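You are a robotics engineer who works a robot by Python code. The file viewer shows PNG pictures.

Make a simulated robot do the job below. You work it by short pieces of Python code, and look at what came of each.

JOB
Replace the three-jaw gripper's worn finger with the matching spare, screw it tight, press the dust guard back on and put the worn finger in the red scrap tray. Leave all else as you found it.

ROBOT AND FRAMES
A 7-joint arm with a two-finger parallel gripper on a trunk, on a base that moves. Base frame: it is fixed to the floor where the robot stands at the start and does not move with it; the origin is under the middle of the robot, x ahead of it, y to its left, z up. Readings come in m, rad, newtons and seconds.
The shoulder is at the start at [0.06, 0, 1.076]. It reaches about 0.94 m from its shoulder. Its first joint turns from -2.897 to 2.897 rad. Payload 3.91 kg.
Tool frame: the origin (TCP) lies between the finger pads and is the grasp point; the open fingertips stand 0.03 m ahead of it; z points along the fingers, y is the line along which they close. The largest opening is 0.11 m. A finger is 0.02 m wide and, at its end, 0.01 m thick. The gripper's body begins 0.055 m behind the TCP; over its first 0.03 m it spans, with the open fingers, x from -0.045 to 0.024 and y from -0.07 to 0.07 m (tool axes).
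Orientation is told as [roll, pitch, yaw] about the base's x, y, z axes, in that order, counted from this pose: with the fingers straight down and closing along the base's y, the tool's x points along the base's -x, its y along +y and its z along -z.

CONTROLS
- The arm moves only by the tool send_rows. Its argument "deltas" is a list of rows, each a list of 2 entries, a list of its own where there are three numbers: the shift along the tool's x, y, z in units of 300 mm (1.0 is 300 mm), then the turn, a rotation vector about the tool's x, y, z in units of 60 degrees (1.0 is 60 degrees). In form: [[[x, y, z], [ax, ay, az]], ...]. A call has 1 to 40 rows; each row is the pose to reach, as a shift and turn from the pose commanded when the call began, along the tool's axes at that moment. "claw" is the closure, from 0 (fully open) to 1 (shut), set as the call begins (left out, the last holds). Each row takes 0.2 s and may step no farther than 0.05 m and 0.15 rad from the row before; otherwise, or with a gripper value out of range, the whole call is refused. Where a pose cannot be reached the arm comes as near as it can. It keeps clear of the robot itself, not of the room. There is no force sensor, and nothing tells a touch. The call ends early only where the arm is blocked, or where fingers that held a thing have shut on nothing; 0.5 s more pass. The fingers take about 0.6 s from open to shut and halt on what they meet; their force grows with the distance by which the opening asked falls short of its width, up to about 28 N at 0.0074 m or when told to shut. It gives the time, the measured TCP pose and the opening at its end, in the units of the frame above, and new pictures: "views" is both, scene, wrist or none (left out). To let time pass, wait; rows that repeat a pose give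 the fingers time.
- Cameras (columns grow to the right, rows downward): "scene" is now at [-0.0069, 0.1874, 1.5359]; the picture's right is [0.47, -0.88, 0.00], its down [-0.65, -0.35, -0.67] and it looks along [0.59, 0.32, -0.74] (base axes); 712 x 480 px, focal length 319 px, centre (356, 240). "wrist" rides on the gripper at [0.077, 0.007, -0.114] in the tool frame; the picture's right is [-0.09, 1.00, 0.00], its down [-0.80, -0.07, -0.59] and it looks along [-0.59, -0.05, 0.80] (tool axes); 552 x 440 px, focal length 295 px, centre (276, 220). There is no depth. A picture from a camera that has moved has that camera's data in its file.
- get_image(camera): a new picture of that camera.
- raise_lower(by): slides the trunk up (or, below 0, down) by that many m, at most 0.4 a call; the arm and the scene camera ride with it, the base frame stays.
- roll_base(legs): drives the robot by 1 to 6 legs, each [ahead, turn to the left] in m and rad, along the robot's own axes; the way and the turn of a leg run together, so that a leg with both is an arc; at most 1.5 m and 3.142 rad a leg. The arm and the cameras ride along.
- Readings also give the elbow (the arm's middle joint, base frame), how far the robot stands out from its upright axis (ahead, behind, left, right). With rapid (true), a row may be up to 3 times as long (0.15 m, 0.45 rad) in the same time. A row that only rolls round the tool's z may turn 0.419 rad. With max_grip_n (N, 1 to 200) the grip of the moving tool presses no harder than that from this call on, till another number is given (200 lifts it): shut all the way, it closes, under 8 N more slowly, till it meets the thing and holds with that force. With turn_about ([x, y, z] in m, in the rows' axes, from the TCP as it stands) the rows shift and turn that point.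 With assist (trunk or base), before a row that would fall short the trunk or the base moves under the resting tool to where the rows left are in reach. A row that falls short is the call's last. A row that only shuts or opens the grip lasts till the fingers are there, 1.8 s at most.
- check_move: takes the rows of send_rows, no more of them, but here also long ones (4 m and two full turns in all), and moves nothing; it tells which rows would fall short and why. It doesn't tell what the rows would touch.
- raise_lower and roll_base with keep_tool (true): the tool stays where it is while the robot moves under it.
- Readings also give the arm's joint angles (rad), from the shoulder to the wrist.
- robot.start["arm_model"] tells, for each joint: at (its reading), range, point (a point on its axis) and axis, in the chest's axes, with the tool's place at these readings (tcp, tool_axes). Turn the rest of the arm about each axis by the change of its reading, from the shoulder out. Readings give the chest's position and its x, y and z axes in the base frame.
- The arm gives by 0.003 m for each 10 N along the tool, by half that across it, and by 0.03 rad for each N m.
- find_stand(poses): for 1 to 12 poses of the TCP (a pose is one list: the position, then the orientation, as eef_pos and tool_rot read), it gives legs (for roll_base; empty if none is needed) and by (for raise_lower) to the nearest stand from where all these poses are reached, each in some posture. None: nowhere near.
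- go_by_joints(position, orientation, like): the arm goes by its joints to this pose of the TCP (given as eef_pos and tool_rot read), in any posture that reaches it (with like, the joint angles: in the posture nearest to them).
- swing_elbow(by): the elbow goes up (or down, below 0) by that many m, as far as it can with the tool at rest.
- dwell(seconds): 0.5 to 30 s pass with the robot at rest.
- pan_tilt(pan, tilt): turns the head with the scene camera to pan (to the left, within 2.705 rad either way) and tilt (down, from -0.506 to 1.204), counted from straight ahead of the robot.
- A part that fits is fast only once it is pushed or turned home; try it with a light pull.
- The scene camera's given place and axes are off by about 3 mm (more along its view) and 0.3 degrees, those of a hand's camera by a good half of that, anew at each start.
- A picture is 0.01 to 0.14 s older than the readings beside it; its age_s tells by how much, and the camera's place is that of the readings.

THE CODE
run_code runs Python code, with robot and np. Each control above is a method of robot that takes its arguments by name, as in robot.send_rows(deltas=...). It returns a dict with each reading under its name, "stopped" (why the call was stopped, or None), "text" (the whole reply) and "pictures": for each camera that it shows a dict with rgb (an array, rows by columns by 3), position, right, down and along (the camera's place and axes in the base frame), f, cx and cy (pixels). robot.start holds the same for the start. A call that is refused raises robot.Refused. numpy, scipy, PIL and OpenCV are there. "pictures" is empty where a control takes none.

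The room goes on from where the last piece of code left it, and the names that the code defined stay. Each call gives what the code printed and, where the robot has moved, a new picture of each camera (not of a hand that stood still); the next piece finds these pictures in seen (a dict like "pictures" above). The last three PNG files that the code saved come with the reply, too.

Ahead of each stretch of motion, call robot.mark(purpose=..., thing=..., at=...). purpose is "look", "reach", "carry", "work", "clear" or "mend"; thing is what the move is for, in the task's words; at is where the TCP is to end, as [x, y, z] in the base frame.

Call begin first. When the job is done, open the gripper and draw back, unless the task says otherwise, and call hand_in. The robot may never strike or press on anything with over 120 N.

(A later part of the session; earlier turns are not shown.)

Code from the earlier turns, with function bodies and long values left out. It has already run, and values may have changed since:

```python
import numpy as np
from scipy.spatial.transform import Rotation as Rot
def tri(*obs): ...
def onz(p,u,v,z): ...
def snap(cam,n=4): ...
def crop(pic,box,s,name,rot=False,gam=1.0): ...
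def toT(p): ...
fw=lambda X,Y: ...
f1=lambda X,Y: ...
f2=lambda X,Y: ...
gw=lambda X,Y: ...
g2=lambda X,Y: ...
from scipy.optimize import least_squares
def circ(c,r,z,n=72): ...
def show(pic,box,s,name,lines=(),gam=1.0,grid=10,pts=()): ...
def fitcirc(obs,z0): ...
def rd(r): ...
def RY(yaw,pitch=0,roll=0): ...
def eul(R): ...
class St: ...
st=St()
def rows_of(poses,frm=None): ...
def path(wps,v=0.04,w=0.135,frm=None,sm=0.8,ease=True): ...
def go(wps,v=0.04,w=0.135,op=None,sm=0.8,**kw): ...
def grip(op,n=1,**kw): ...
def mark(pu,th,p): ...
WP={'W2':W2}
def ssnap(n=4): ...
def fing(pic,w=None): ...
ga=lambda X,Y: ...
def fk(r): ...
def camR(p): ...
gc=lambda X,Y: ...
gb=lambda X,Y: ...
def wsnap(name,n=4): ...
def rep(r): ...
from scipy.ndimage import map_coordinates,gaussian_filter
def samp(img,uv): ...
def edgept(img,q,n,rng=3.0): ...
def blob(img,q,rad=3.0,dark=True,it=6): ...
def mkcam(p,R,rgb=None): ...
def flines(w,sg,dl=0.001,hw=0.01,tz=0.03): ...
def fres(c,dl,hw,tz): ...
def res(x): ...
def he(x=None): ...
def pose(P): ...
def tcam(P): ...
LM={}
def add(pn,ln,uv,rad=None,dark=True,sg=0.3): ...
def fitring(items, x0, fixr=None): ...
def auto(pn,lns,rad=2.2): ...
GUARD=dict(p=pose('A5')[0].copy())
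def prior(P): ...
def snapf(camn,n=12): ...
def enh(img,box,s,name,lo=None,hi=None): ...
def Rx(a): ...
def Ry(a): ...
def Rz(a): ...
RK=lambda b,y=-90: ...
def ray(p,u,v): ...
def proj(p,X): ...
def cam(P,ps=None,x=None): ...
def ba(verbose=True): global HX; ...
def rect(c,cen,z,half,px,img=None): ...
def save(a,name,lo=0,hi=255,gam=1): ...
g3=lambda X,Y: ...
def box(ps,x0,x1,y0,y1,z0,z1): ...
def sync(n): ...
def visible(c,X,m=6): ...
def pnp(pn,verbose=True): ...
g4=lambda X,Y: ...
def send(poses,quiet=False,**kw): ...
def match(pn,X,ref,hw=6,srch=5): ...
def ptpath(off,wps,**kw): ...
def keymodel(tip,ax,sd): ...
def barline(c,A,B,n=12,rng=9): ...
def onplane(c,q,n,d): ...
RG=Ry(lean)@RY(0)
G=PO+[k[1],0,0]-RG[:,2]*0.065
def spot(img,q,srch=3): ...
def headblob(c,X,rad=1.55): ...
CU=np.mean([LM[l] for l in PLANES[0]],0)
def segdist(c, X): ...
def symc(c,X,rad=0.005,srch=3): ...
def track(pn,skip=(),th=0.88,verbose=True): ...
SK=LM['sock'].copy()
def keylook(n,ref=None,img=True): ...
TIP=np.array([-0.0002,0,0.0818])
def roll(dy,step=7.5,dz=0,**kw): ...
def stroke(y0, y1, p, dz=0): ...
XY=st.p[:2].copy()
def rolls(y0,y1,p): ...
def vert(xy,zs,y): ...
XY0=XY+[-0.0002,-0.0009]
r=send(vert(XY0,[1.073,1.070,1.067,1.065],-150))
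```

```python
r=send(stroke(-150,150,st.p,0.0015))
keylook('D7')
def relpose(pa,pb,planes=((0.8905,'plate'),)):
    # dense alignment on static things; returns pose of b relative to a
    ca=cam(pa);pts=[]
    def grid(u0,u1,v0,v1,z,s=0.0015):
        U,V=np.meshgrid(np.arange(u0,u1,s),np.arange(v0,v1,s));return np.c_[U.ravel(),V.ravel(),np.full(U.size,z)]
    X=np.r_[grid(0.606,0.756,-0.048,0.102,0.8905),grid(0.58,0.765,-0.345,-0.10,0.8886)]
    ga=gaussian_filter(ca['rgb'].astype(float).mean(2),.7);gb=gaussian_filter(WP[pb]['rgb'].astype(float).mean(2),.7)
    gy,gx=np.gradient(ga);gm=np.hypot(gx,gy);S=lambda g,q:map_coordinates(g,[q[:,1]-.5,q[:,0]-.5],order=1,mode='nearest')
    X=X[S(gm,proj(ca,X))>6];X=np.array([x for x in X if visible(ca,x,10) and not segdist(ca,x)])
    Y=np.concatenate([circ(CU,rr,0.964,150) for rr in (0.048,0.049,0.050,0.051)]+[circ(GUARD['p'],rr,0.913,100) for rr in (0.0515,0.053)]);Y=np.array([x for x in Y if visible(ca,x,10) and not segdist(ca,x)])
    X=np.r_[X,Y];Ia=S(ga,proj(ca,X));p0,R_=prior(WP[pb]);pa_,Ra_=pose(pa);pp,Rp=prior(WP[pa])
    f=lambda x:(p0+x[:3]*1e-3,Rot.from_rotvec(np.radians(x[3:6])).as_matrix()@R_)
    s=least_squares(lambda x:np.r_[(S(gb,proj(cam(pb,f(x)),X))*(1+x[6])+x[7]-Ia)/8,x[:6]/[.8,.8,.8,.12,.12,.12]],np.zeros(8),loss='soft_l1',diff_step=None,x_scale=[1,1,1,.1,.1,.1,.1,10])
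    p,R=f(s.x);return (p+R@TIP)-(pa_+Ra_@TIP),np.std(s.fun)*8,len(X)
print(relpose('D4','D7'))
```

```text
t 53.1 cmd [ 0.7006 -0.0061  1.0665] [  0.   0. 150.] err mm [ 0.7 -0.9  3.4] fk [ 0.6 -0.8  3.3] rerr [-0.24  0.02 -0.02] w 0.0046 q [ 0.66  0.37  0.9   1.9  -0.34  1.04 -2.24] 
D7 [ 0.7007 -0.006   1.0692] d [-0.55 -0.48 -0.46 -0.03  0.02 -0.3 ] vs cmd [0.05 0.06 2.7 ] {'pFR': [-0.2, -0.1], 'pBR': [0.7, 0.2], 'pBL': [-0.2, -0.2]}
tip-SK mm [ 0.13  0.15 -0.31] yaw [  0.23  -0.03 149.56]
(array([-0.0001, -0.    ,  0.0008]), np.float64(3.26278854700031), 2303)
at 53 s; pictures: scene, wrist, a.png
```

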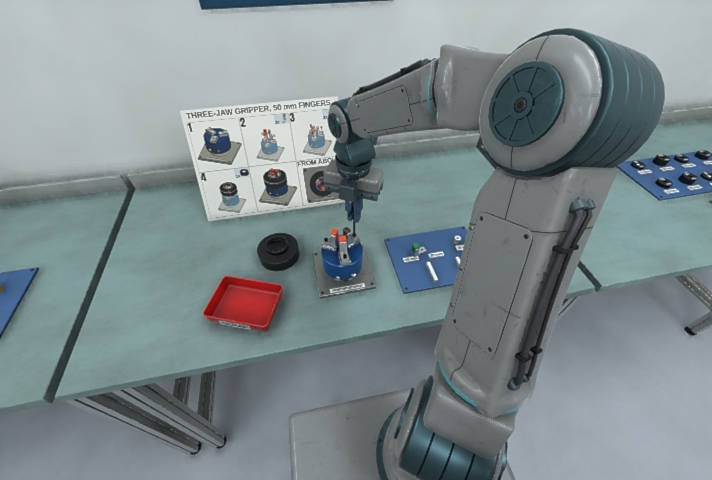

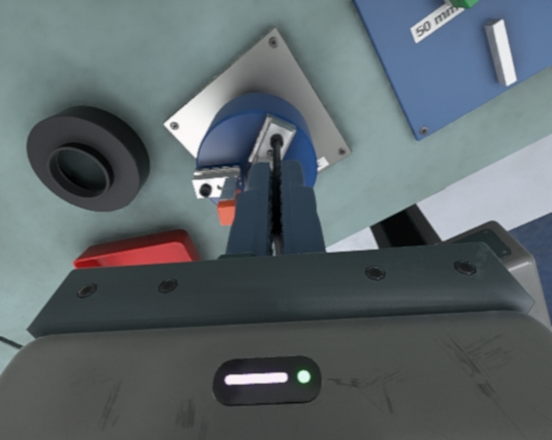

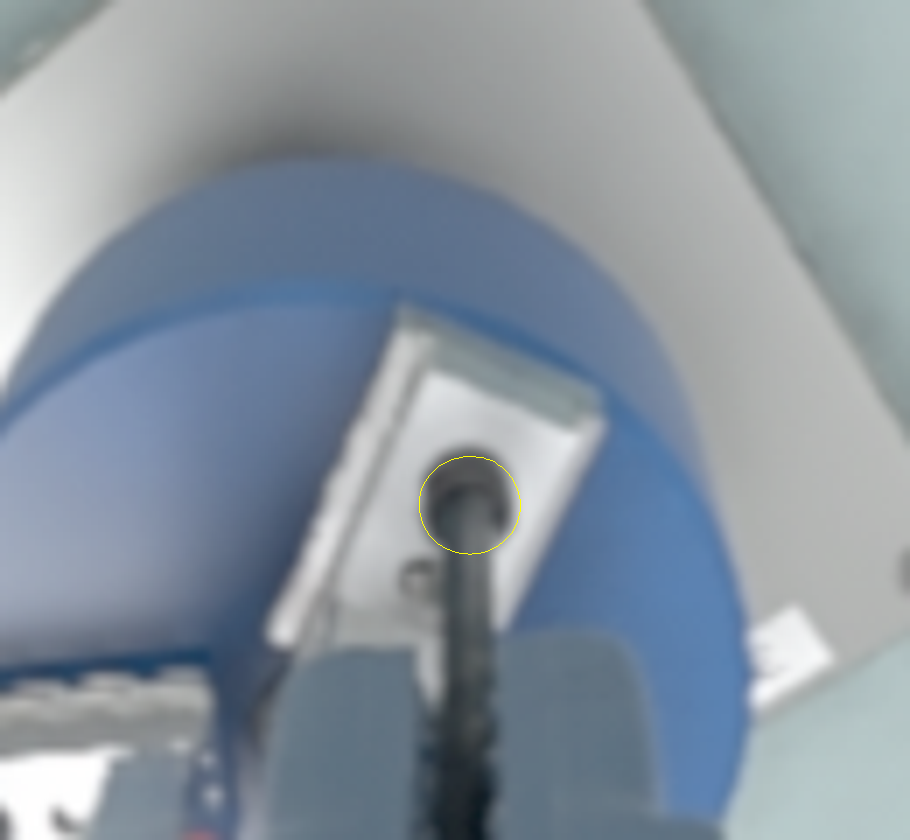

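```python
def cycle(zc,y_from=150,y_to=-150,xy=None,up=0.0085,press=0.0008,dz=0.0016):
    xy=XY0 if xy is None else xy
    zu=zc+up;zd=zc-press
    return vert(xy,[zc+0.004,zu],y_from)+rolls(y_from,y_to,[*xy,zu])+vert(xy,[zu-0.002,zu-0.005,zd+0.0015,zd],y_to)+stroke(y_to,y_from,[*xy,zd],dz)
prev='D7';k=8
for i in range(2):
    r=send(cycle(st.p[2]));n=f'D{k}';k+=1;keylook(n);d=relpose(prev,n);print('rise',d,relpose('D4',n)[0]);prev=n
    if r['stopped'] or d[0][2]<0.0005: break
```

```text
t 60.2 cmd [ 0.7006 -0.0061  1.0673] [  0.   0. 150.] err mm [-0.9 -2.5  2.4] fk [ 0.9 -2.4  3.2] rerr [-0.04  0.06 -0.2 ] w 0.0046 q [ 0.7   0.38  0.95  1.9  -0.36  1.05 -2.22] 
D8 [ 0.7001 -0.0065  1.07  ] d [ 0.26  0.07 -0.12  0.03 -0.05 -0.01] vs cmd [-0.54 -0.46  2.67] {'pFR': [-0.1, -0.2], 'pBR': [0.2, 0.1], 'pBL': [-0.2, 0.1]}
tip-SK mm [-0.38 -0.09  0.46] yaw [  0.03  -0.08 149.78]
rise (array([-0.    , -0.0001,  0.0009]), np.float64(2.9570656796044283), 2171) [-0.0002 -0.0001  0.0017]
t 67.4 cmd [ 0.7006 -0.0061  1.0681] [  0.   0. 150.] err mm [ 0.6 -1.1  2.3] fk [-0.1 -1.5  3.1] rerr [-0.23  0.07 -0.2 ] w 0.0046 q [ 0.71  0.38  0.96  1.9  -0.37  1.05 -2.21] 
D9 [ 0.7003 -0.0061  1.0707] d [-0.08 -0.07  0.32  0.02 -0.02 -0.05] vs cmd [-0.29 -0.05  2.59] {'pFR': [-0.1, -0.1], 'pBR': [0.4, 0.1], 'pBL': [-0.3, 0.1]}
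tip-SK mm [-0.11  0.11  1.18] yaw [  0.15   0.01 149.77]
rise (array([-0.    ,  0.0001,  0.0009]), np.float64(3.2533796487629036), 2134) [-0.0002  0.0001  0.0026]
at 67 s; pictures: scene, wrist, a.png
```

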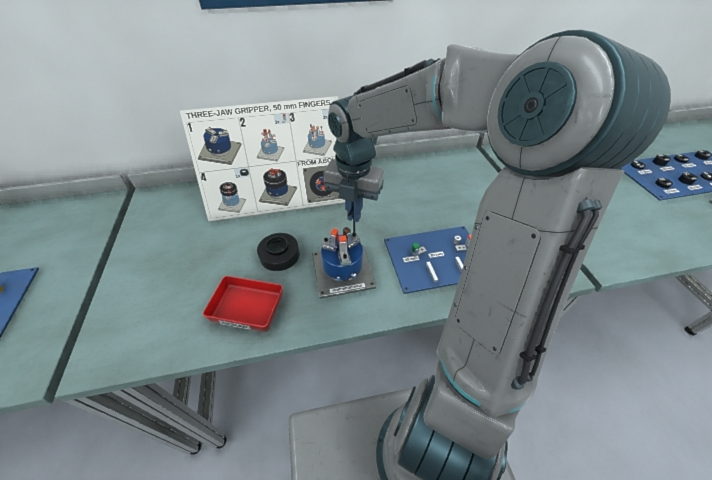

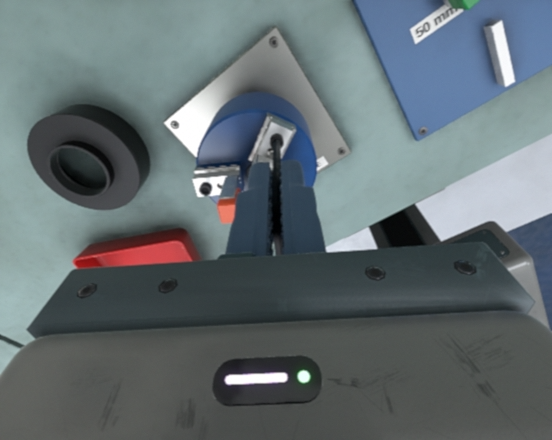

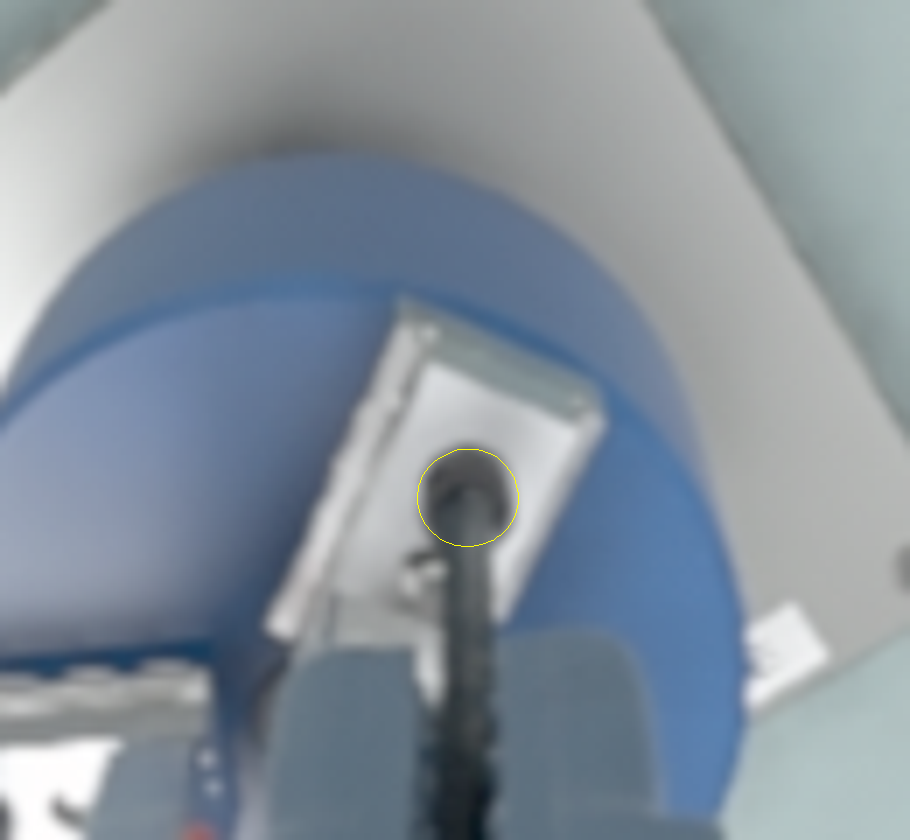

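```python
for i in range(4):
    r=send(cycle(st.p[2]));n=f'D{k}';k+=1;keylook(n);d=relpose(prev,n);print('rise',np.round(d[0]*1e3,2),np.round(relpose('D4',n)[0]*1e3,2));prev=n
    if r['stopped'] or d[0][2]<0.00065 or d[0][2]>0.0012: break
```

```text
t 74.6 cmd [ 0.7006 -0.0061  1.0689] [  0.   0. 150.] err mm [-0.4 -1.4  3.3] fk [-0.9 -1.5  2.4] rerr [-0.27 -0.04  0.06] w 0.0046 q [ 0.74  0.4   1.01  1.9  -0.39  1.06 -2.19] 
D10 [ 0.7002 -0.0061  1.0716] d [ 0.06  0.55 -0.16  0.05 -0.03 -0.09] vs cmd [-0.46 -0.02  2.69] {'pFR': [-0.2, -0.1], 'pBR': [0.4, 0.2], 'pBL': [-0.2, -0.0]}
tip-SK mm [-0.16  0.1   2.09] yaw [  0.13   0.09 149.98]
rise [ 0.01 -0.    0.84] [-0.3   0.12  3.45]
t 81.8 cmd [ 0.7006 -0.0061  1.0697] [  0.   0. 150.] err mm [-0.1 -1.7  4.4] fk [-0.7 -1.7  2.7] rerr [ 0.03 -0.    0.01] w 0.0046 q [ 0.77  0.42  1.05  1.9  -0.41  1.07 -2.17] 
D11 [ 0.7    -0.0066  1.0729] d [-0.11 -0.08 -0.71 -0.   -0.01 -0.1 ] vs cmd [-0.63 -0.54  3.16] {'pFR': [-0.2, -0.2], 'pBR': [0.3, 0.2], 'pBL': [-0.1, -0.1]}
tip-SK mm [-0.39 -0.03  3.35] yaw [ -0.08  -0.08 149.93]
rise [-0.05 -0.04  0.89] [-0.28  0.03  4.32]
t 88.9 cmd [ 0.7006 -0.0061  1.0705] [  0.   0. 150.] err mm [-0.4 -1.1  3.8] fk [-0.4 -1.5  2.1] rerr [-0.03 -0.21  0.07] w 0.0046 q [ 0.79  0.43  1.09  1.9  -0.44  1.08 -2.15] 
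D12 [ 0.6997 -0.0058  1.0732] d [-0.41  0.13 -0.4   0.03 -0.   -0.04] vs cmd [-0.96  0.27  2.67] {'pFR': [-0.2, -0.2], 'pBR': [0.3, 0.1], 'pBL': [-0.1, 0.0]}
tip-SK mm [-0.41  0.5   3.66] yaw [ -0.02   0.21 150.12]
rise [-0.01  0.33  0.15] [-0.34  0.43  4.49]
at 89 s; pictures: scene, wrist, a.png
```

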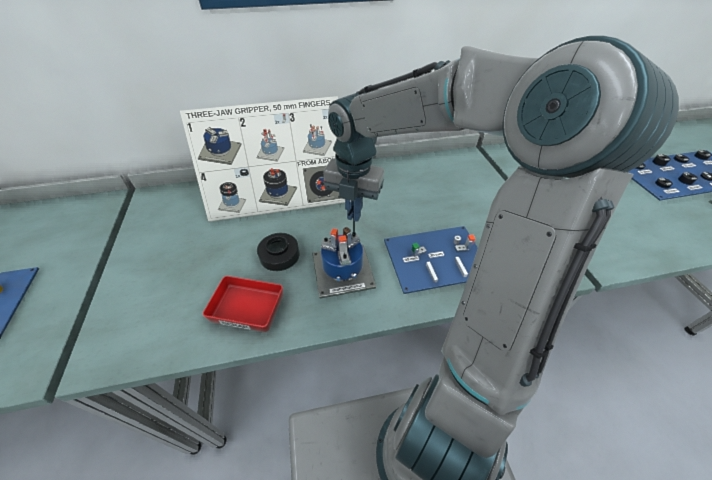

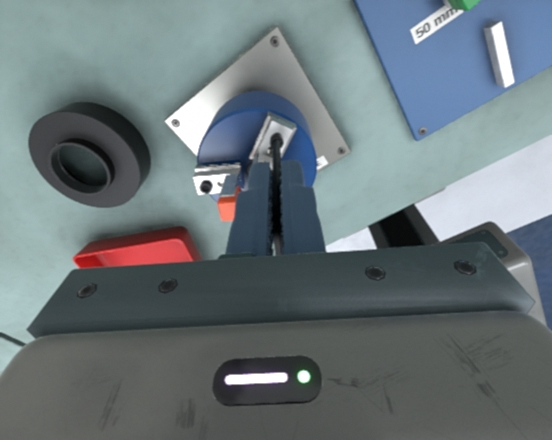

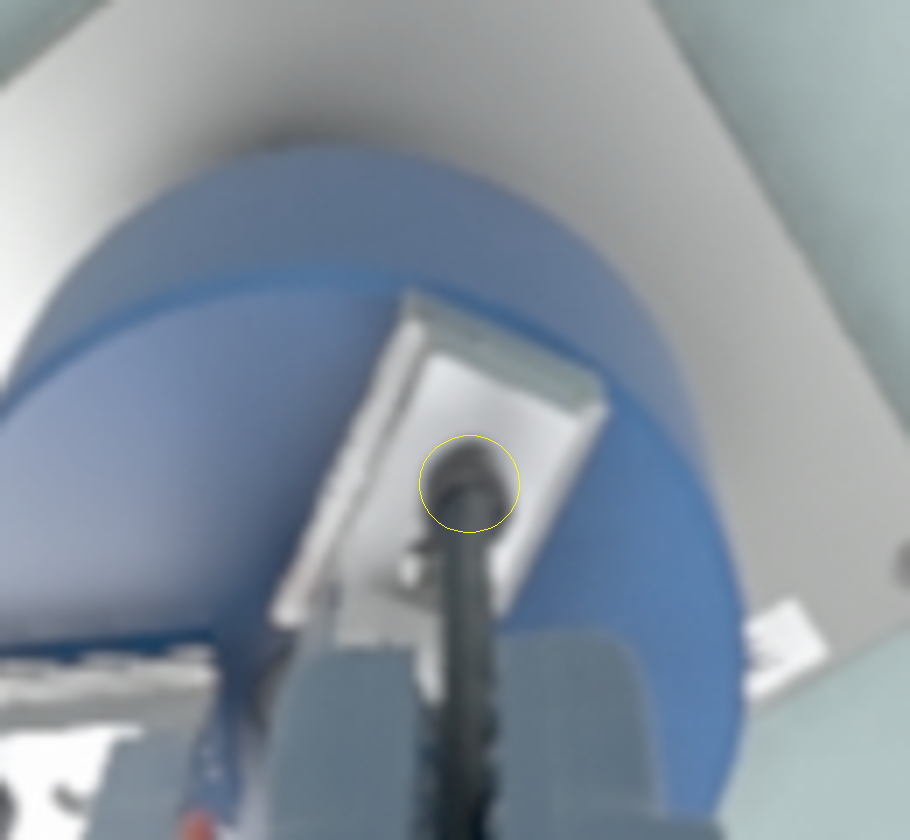

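```python
PO=LM['post'].copy()
BIAS=np.array([-0.0004,-0.0009,0.0006])   # usual actual minus commanded
e=PO+[0,0,0.0818+0.006]-BIAS
mark('carry','hex key',e-[0,0,0.021])
p=st.p.copy()
ps=vert(p[:2],[p[2]+.004,p[2]+.012,p[2]+.03],150)
ps+=path([([0.70,-0.05,1.125],RY(128)),([0.706,-0.28,1.06],RY(12)),(e+[0,0,0.025],RY(0),0.025),(e,RY(0),0.012)],frm=ps[-1],w=0.145)
r=send(ps)
def postlook(n,tip):
    P=wsnap(n);track(n,skip=('post',));c=cam(n);tp=c['tcp'][0]+c['tcp'][1]@tip;print('tip-PO',np.round((tp-PO)*1e3,2))
    q=proj(c,PO).astype(int);show(c,(q[0]-60,q[1]-55,q[0]+60,q[1]+55),7,'a.png',gam=0.7,lines=[circ(PO,.0085,PO[2]),circ(tp,.0027,tp[2])]);return tp-PO
d=postlook('E1',TIP)
S7=ssnap(8);show(S7,(310,205,385,285),12,'b.png',gam=.7)
```

```text
t 94.4 cmd [ 0.7069 -0.2922  0.9925] [0. 0. 0.] err mm [-0.2  0.2  0.3] fk [-0.8 -1.4  0.2] rerr [0.14 0.08 0.05] w 0.0046 q [ 0.79  0.55  0.38  1.73 -0.24  0.92 -0.33] 
E1 [ 0.707  -0.2928  0.9932] d [ 0.57 -0.17  0.17  0.01 -0.03  0.  ] vs cmd [ 0.07 -0.65  0.65] {'l1': [0.1, -0.0], 'l2': [-0.1, -0.0], 'l3': [-0.1, 0.0], 'l4': [0.1, -0.2], 'gh1': [-0.3, -0.0], 'oh1': [-0.0, 0.1], 'oh2': [0.1, 0.1], 'mBL': [0.1, 0.1]}
tip-PO [0.64 0.46 6.05]
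at 94 s; pictures: scene, wrist, a.png, b.png
```

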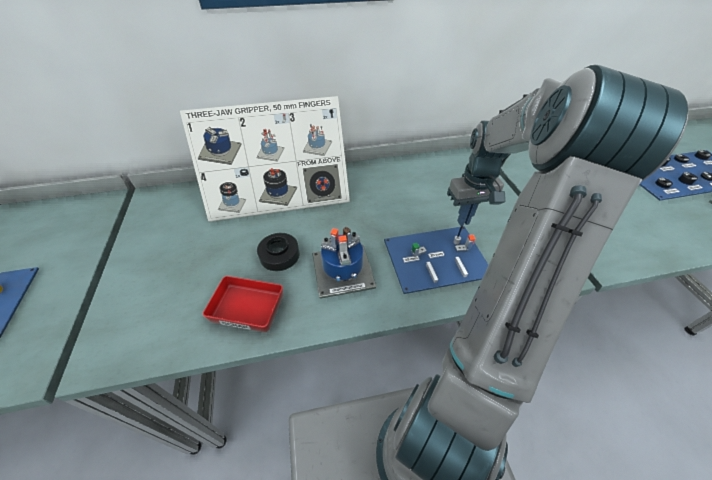

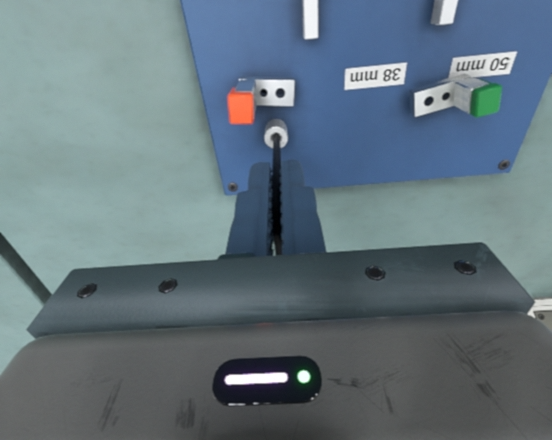

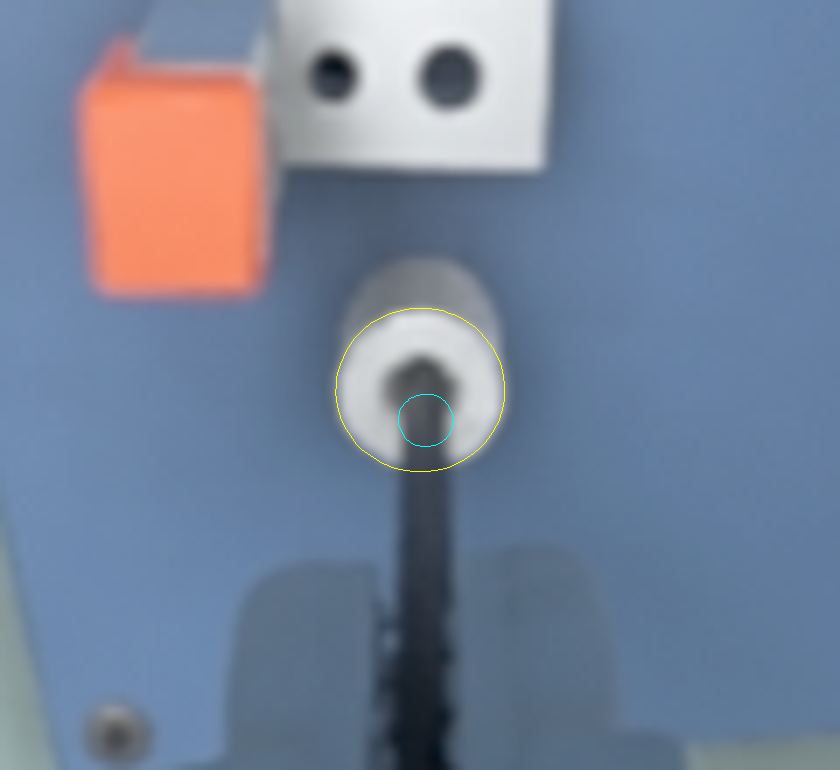

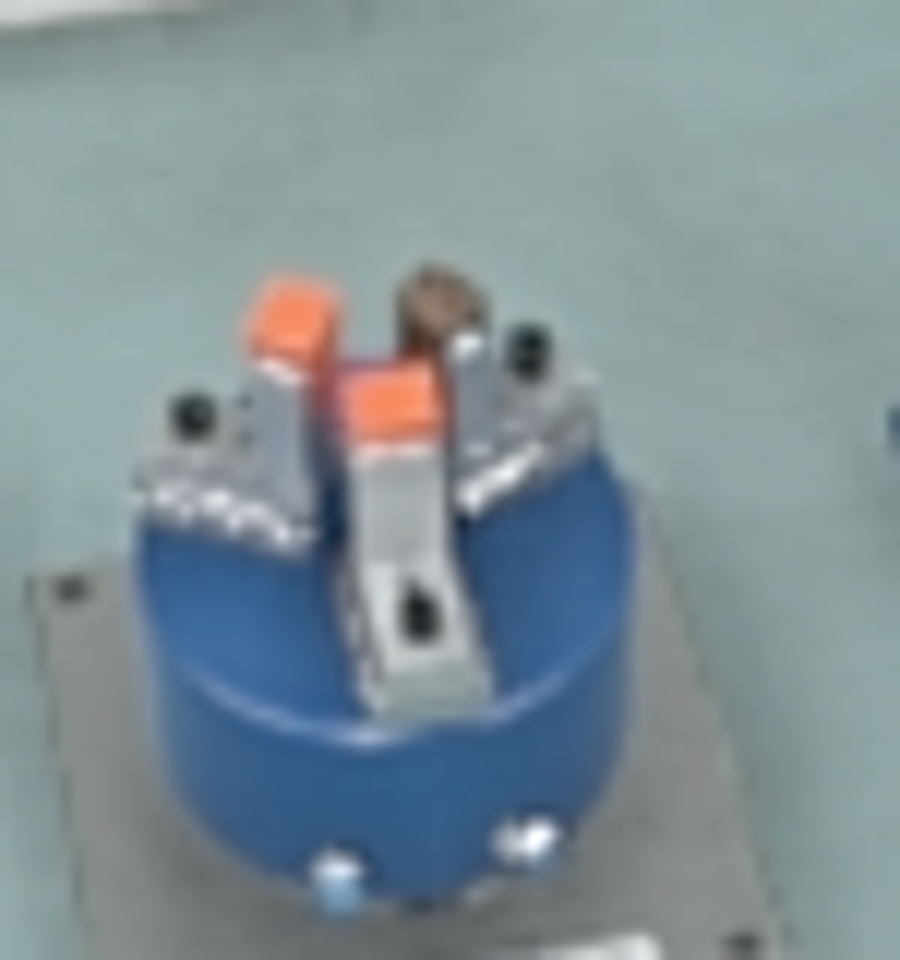

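```python
p=st.p-[d[0],d[1],0]
r=send([(p-[0,0,z],st.R) for z in (0.002,0.005,0.008,0.012,0.017,0.021,0.0222)])
d=postlook('E2',TIP)
zt=0.9386
save(np.hstack([rect(cam(n),[0.677,-0.311],zt,0.015,7.5e-5) for n in ('B3','C6','C3')]),'b.png')
save(np.hstack([rect(cam(n),[0.677,-0.298],LM['oh1'][2],0.025,8e-5) for n in ('B3','C6')]),'c.png')
```

```text
t 95.9 cmd [ 0.7063 -0.2927  0.9703] [0. 0. 0.] err mm [ 0.1 -1.5  1.3] fk [-0.2 -1.3  0.3] rerr [0.19 0.06 0.17] w 0.0046 q [ 0.78  0.58  0.36  1.74 -0.26  0.87 -0.32] 
E2 [ 0.7063 -0.2939  0.9715] d [-0.55  0.01 -0.01  0.01  0.01  0.01] vs cmd [ 0.03 -1.27  1.21] {'l1': [0.1, -0.1], 'l2': [-0.0, -0.2], 'l3': [-0.0, -0.0], 'l4': [0.1, -0.0], 'gh1': [-0.2, -0.1], 'oh1': [-0.2, 0.2], 'oh2': [0.2, 0.0], 'mBL': [0.0, 0.1]}
tip-PO [ -0.06  -0.57 -15.59]
at 96 s; pictures: scene, wrist, a.png, b.png, c.png
```

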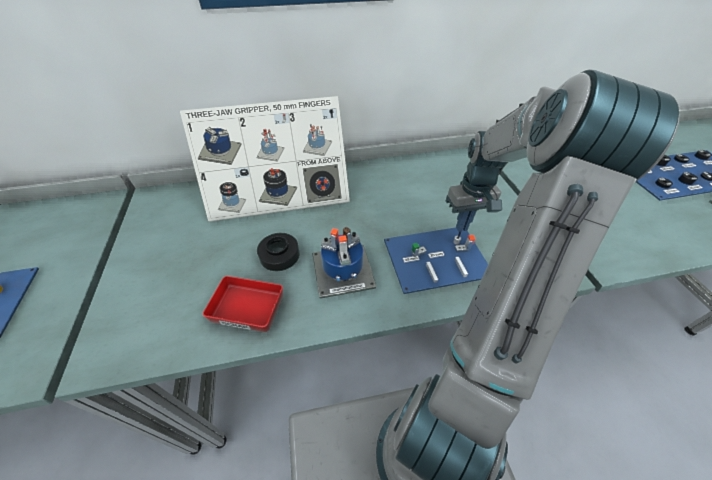

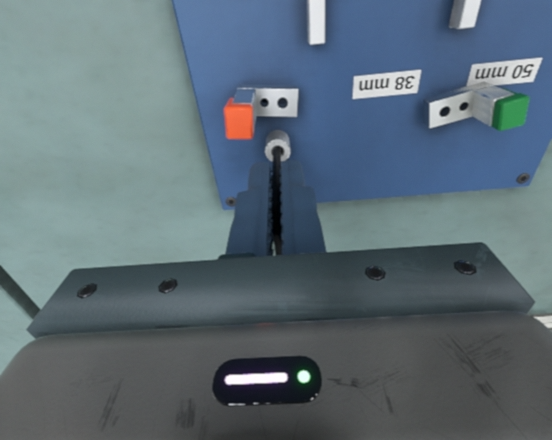

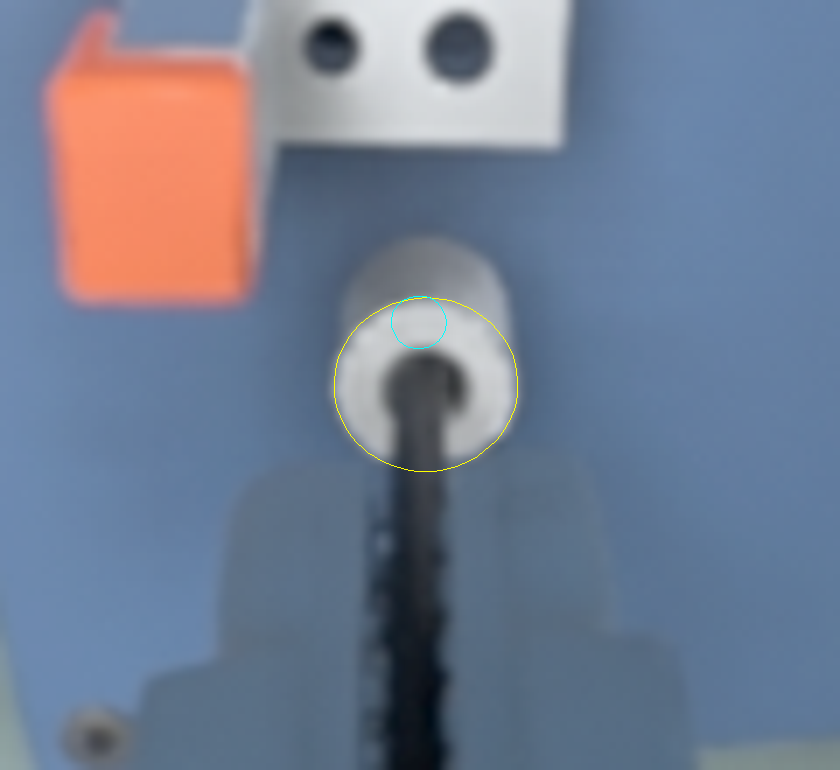

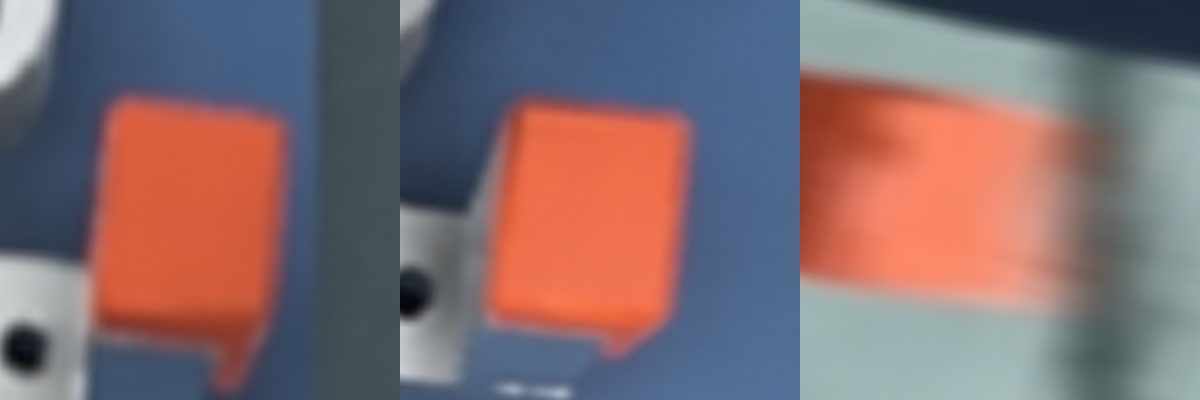

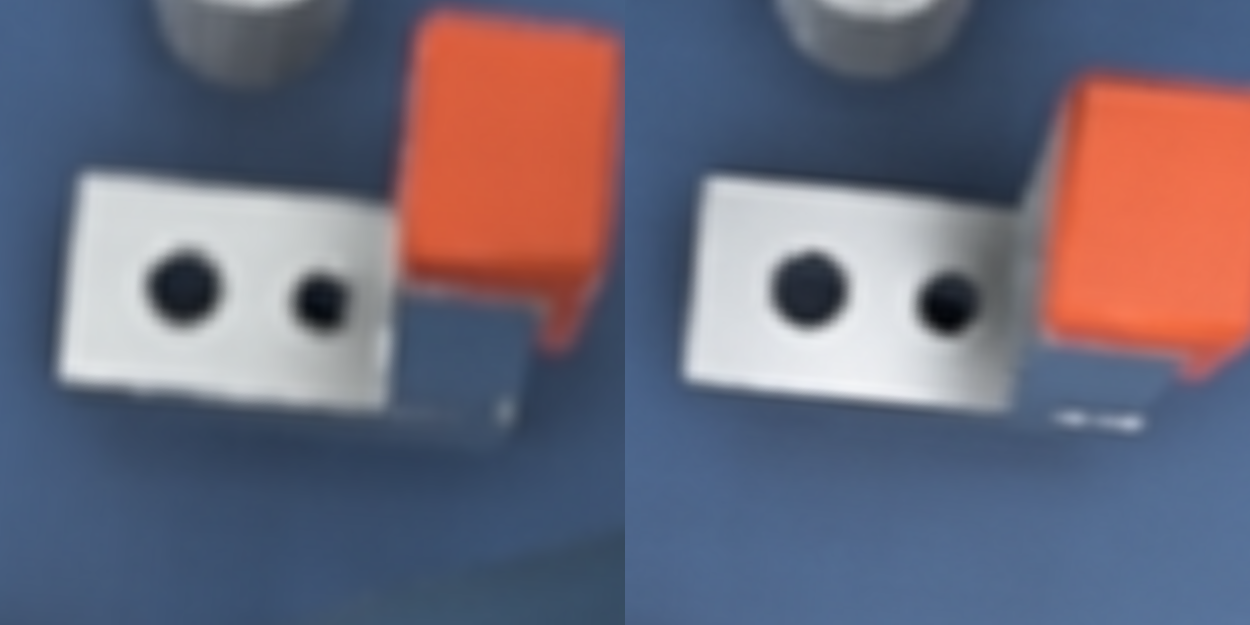

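```python
p=st.p.copy()
mark('clear','hex key',p+[0.003,0,0.06])
r=send([(p,st.R)]*2+path([(p+[0.003,0,0.062],st.R)],v=0.025),claw=1-0.028/0.11)
E3=wsnap('E3');track('E3',skip=('post',))
AE=-59.7;EJ=np.array([np.cos(np.radians(AE)),np.sin(np.radians(AE)),0]);YJ=AE+180
WG=np.r_[(SK-EJ*0.020)[:2],1.0225]
mark('reach','worn finger',WG)
r=go([([0.705,-0.22,1.085],RY(30)),(WG+[0.002,-0.02,0.065],RY(110)),(WG+[0,0,0.045]-BIAS,RY(YJ),0.02)],w=0.145)
F1=wsnap('F1');track('F1')
def fmodel(S,e,z0,up=np.array([0,0,1.])):
    t=np.cross(up,e);S=np.array([S[0],S[1],z0]) if z0 is not None else S;f=lambda L:np.array([S+e*a*1e-3+t*b*1e-3+up*c_*1e-3 for a,b,c_ in L])
    a=np.linspace(0,2*np.pi,25)
    return [f([(-17,8,10),(9,8,10),(9,-8,10),(-17,-8,10),(-17,8,10),(-17,8,50),(-30,8,50),(-30,-8,50),(-17,-8,50),(-17,8,50),(-17,-8,50),(-17,-8,10),(9,-8,10),(9,-8,0),(9,8,0),(9,8,10)]),f([(3.3*np.cos(x),3.3*np.sin(x),10) for x in a]),f([(-11+2.6*np.cos(x),2.6*np.sin(x),10) for x in a])]
c=cam('F1');show(c,(190,30,360,190),7,'a.png',gam=.7,lines=fmodel(SK,EJ,0.9717)+[circ(SK,.005,SK[2]+.0052)])
show(cam('E3'),(170,30,370,230),4,'b.png',gam=0.7,lines=[circ(PO,.0085,PO[2]),keymodel(G+RG[:,2]*.0818,-RG[:,2],-RG[:,0])])
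```

```text
t 97.8 cmd [ 0.7093 -0.2927  1.0323] [0. 0. 0.] err mm [-0.7 -1.1  1.3] fk [-1.8 -1.9 -0.3] rerr [0.19 0.06 0.01] w 0.0283 q [ 0.82  0.5   0.41  1.68 -0.23  1.01 -0.34] 
E3 [ 0.708  -0.2942  1.0325] d [-0.4  -0.36 -0.03 -0.01  0.01 -0.01] vs cmd [-1.3  -1.51  0.19] {'l1': [-0.0, 0.1], 'l2': [-0.1, -0.1], 'l3': [0.0, -0.0], 'l4': [0.2, -0.1], 'gh1': [-0.1, -0.1], 'oh1': [-0.2, 0.1], 'oh2': [0.1, -0.1], 'mBL': [0.0, 0.1]}
t 101.4 cmd [0.6905 0.0118 1.0669] [  0.    0.  120.3] err mm [ 0.8 -2.   0.1] fk [-0.  -1.8 -0.1] rerr [ 0.16 -0.14 -0.2 ] w 0.0283 q [ 0.7   0.37  0.99  1.93 -0.36  1.02 -1.66] 
F1 [0.6904 0.0115 1.0669] d [ 0.19  0.35 -0.06  0.06 -0.04 -0.01] vs cmd [-0.06 -0.34 -0.03] {'pFR': [-0.2, -0.1], 'pBR': [0.3, -0.0], 'pBL': [-0.2, 0.2]}
at 101 s; pictures: scene, wrist, a.png, b.png
```

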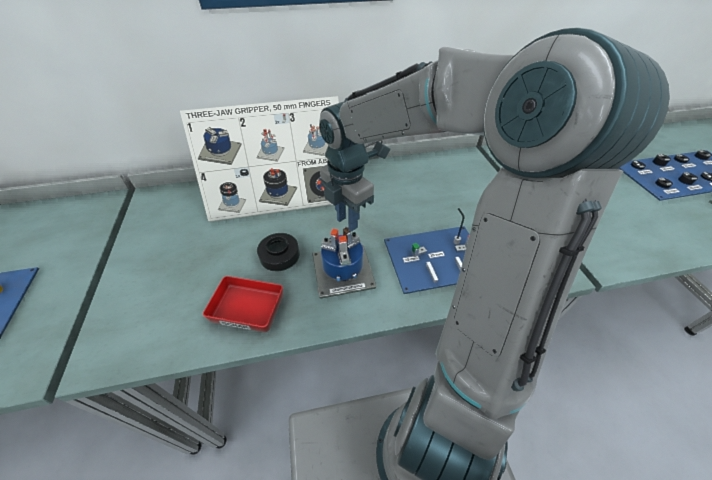

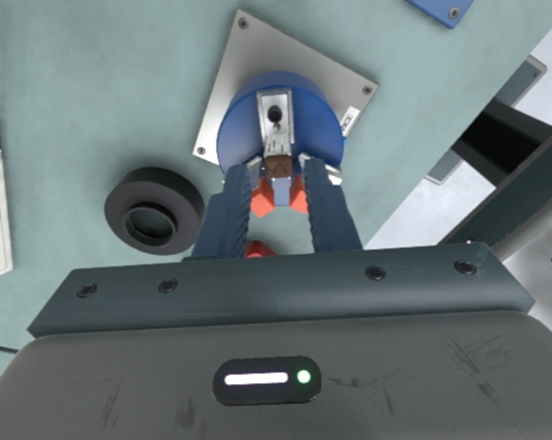

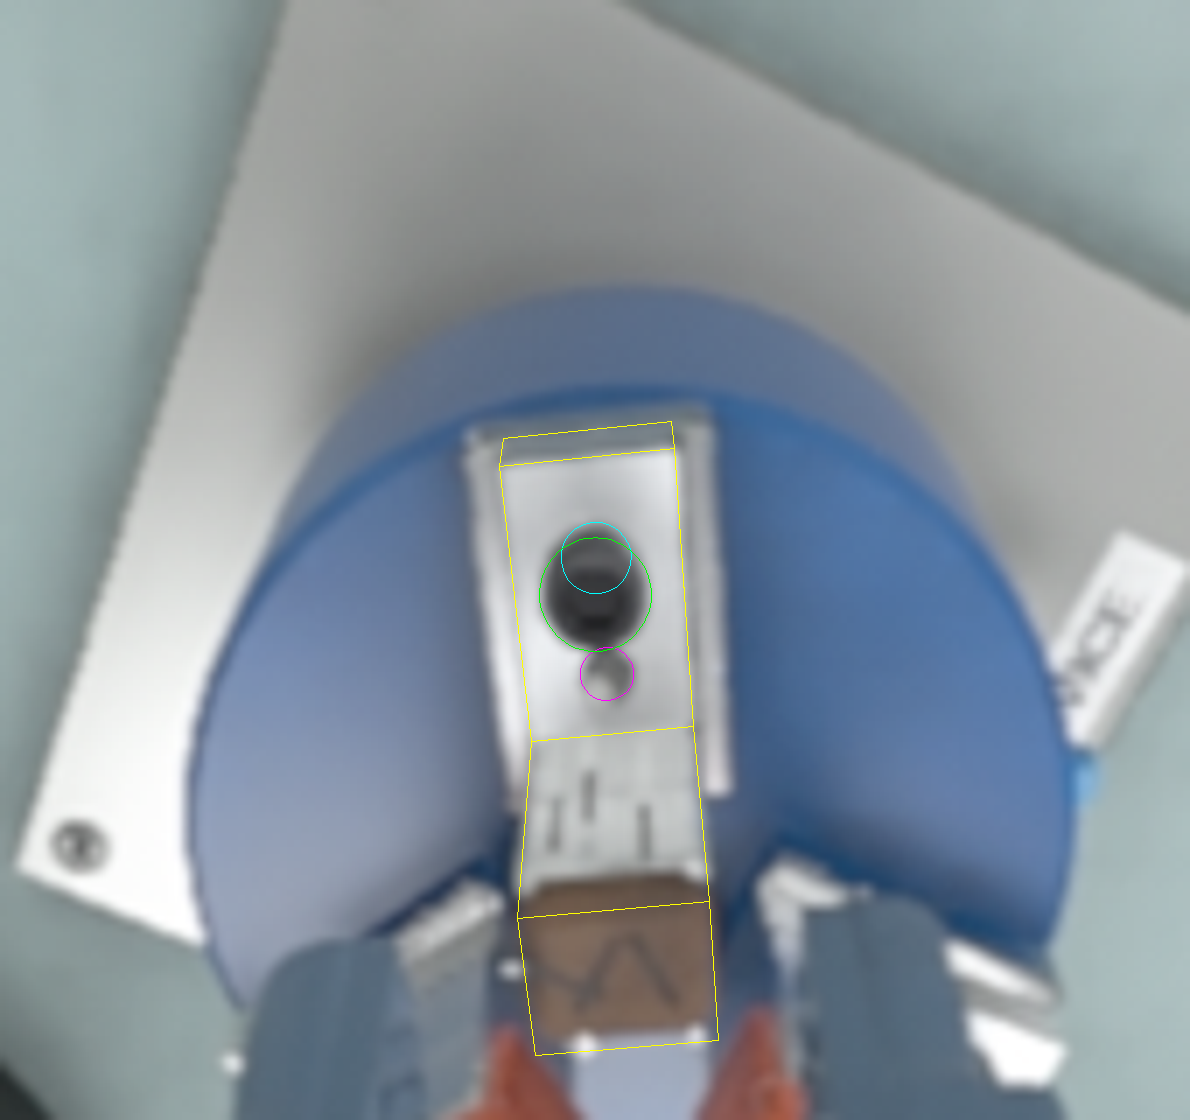

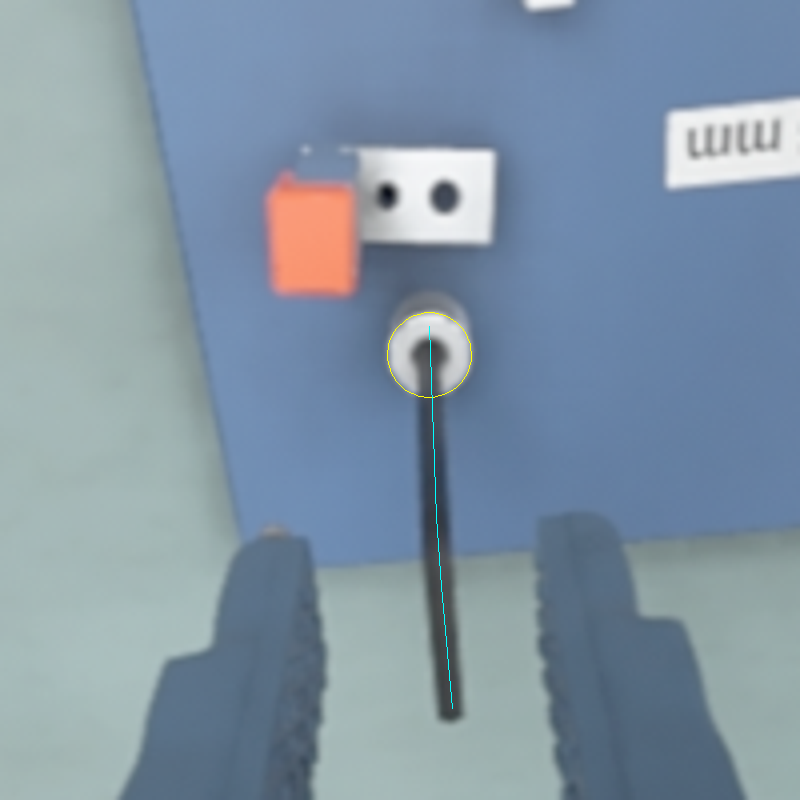

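```python
d=WG-pose('F1')[0]
r=go([(st.p+d,st.R)],v=0.018,op=0.025)
F2=wsnap('F2');track('F2');print(pose('F2')[0]-WG,eul(pose('F2')[1]))
c=cam('F2');show(c,(190,70,360,230),7,'a.png',gam=.7,lines=fmodel(SK,EJ,0.9717)+[circ(SK,.005,SK[2]+.0052)])
```

```text
t 102.5 cmd [0.6902 0.0113 1.0225] [  0.    0.  120.3] err mm [-1.3 -0.8 -0.6] fk [-0.7 -0.7 -0.8] rerr [ 0.22 -0.01 -0.19] w 0.0241 q [ 0.64  0.44  0.93  1.99 -0.43  0.92 -1.59] 
F2 [0.6895 0.0117 1.0217] d [ 0.2   0.32 -0.07  0.05 -0.03 -0.06] vs cmd [-0.64  0.41 -0.87] {'pFR': [-0.1, -0.1], 'pBR': [0.3, -0.0], 'pBL': [-0.2, 0.1]}
[-0.0006  0.0007 -0.0008] [ -0.1675  -0.1514 120.0519]
at 103 s; pictures: scene, wrist, a.png
```

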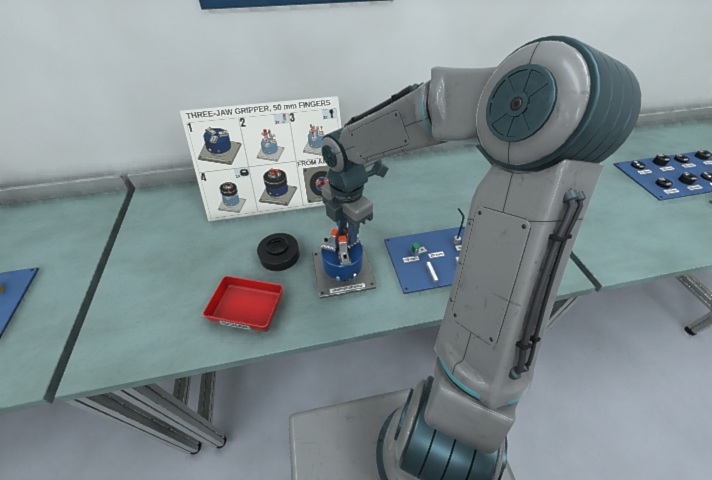

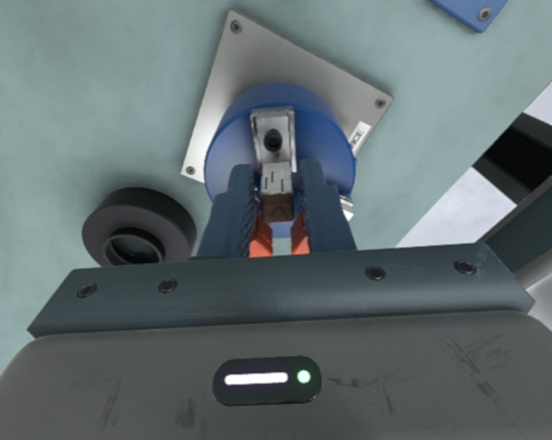

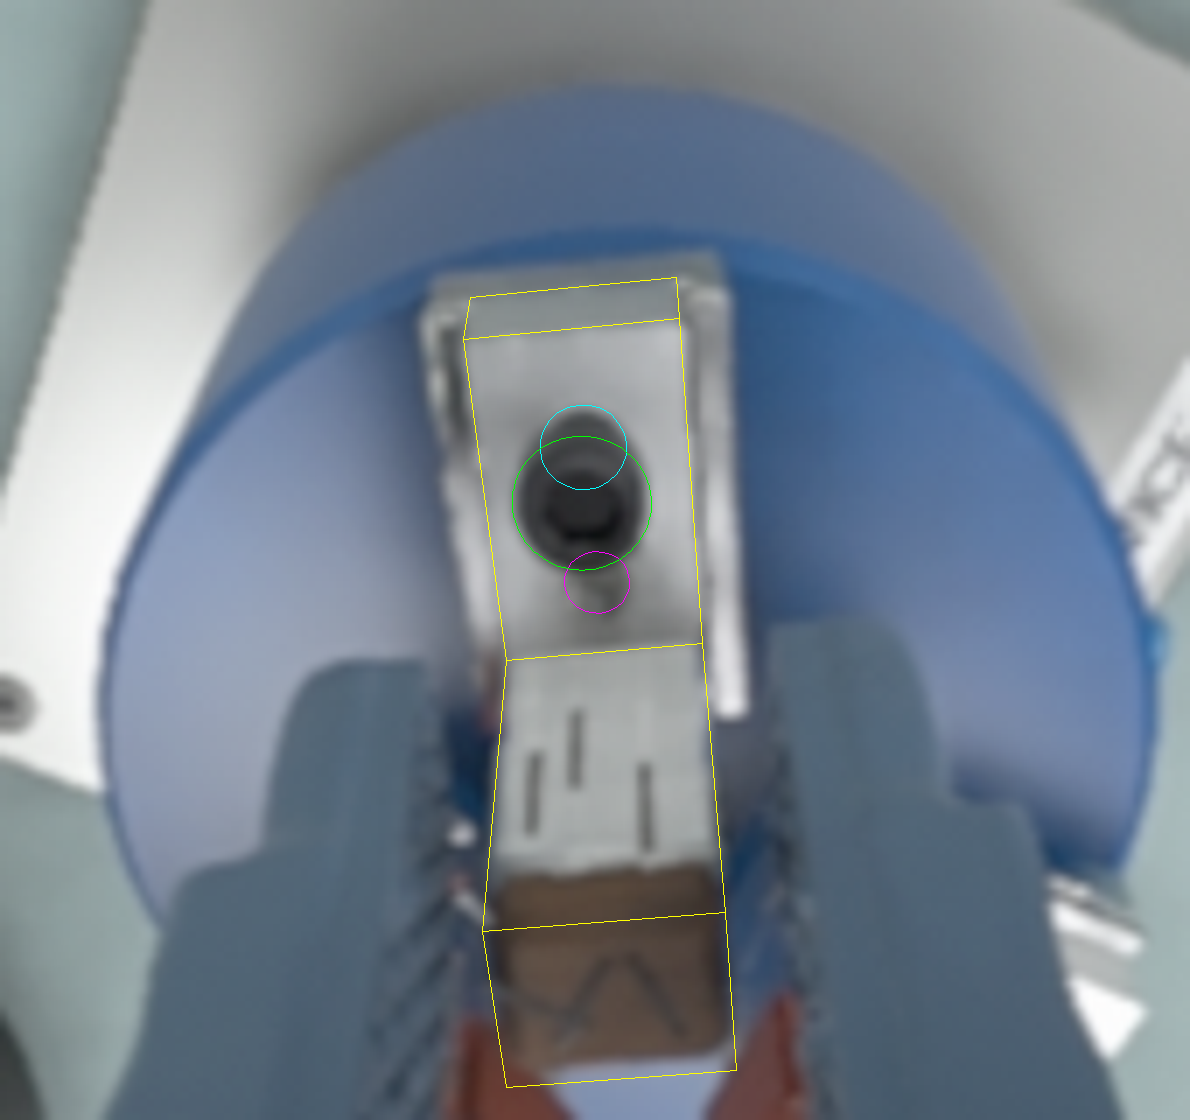

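```python
r=send([(st.p+[0.0004,-0.0003,0],RY(YJ+0.2))]*3,claw=1.0)
F3=wsnap('F3');track('F3');WSEAT=(pose('F3'),(st.p.copy(),st.R.copy()))
mark('work','worn finger',st.p+[0,0,0.05])
p=st.p.copy()
r=send([(p+[0,0,z],st.R) for z in (0.001,0.0025,0.004,0.005)])
F4=wsnap('F4');track('F4');print(pose('F4')[0]-pose('F3')[0])
def inhand(L,frm,to): return [(np.array(l)-frm[0])@frm[1]@to[1].T+to[0] for l in L]
c=cam('F4');show(c,(190,70,360,230),7,'a.png',gam=.7,lines=inhand(fmodel(SK,EJ,0.9717),pose('F3'),pose('F4'))+[circ(SK,.005,SK[2]+.0052)])
```

```text
t 103.2 cmd [0.6906 0.011  1.0225] [  0.    0.  120.5] err mm [-0.5 -0.3  1.2] fk [-1.6 -1.3  0.1] rerr [0.27 0.06 0.09] w 0.0153 q [ 0.65  0.44  0.93  1.99 -0.43  0.92 -1.6 ] 
F3 [0.6896 0.0114 1.0231] d [-0.46 -0.22 -0.34  0.03 -0.01 -0.02] vs cmd [-0.96  0.4   0.58] {'pFR': [-0.2, -0.1], 'pBR': [0.4, -0.0], 'pBL': [-0.1, 0.2]}
t 104.3 cmd [0.6906 0.011  1.0275] [  0.    0.  120.5] err mm [ 0.3 -1.2  1.1] fk [-0.1 -2.5 -0. ] rerr [ 0.24 -0.07  0.06] w 0.0153 q [ 0.65  0.43  0.94  1.98 -0.42  0.94 -1.61] 
F4 [0.6905 0.0106 1.0279] d [-0.62 -0.16 -0.6   0.03  0.   -0.01] vs cmd [-0.09 -0.4   0.32] {'pFR': [-0.2, -0.1], 'pBR': [0.3, 0.0], 'pBL': [-0.1, 0.1]}
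[ 0.0009 -0.0008  0.0047]
at 104 s; pictures: scene, wrist, a.png
```

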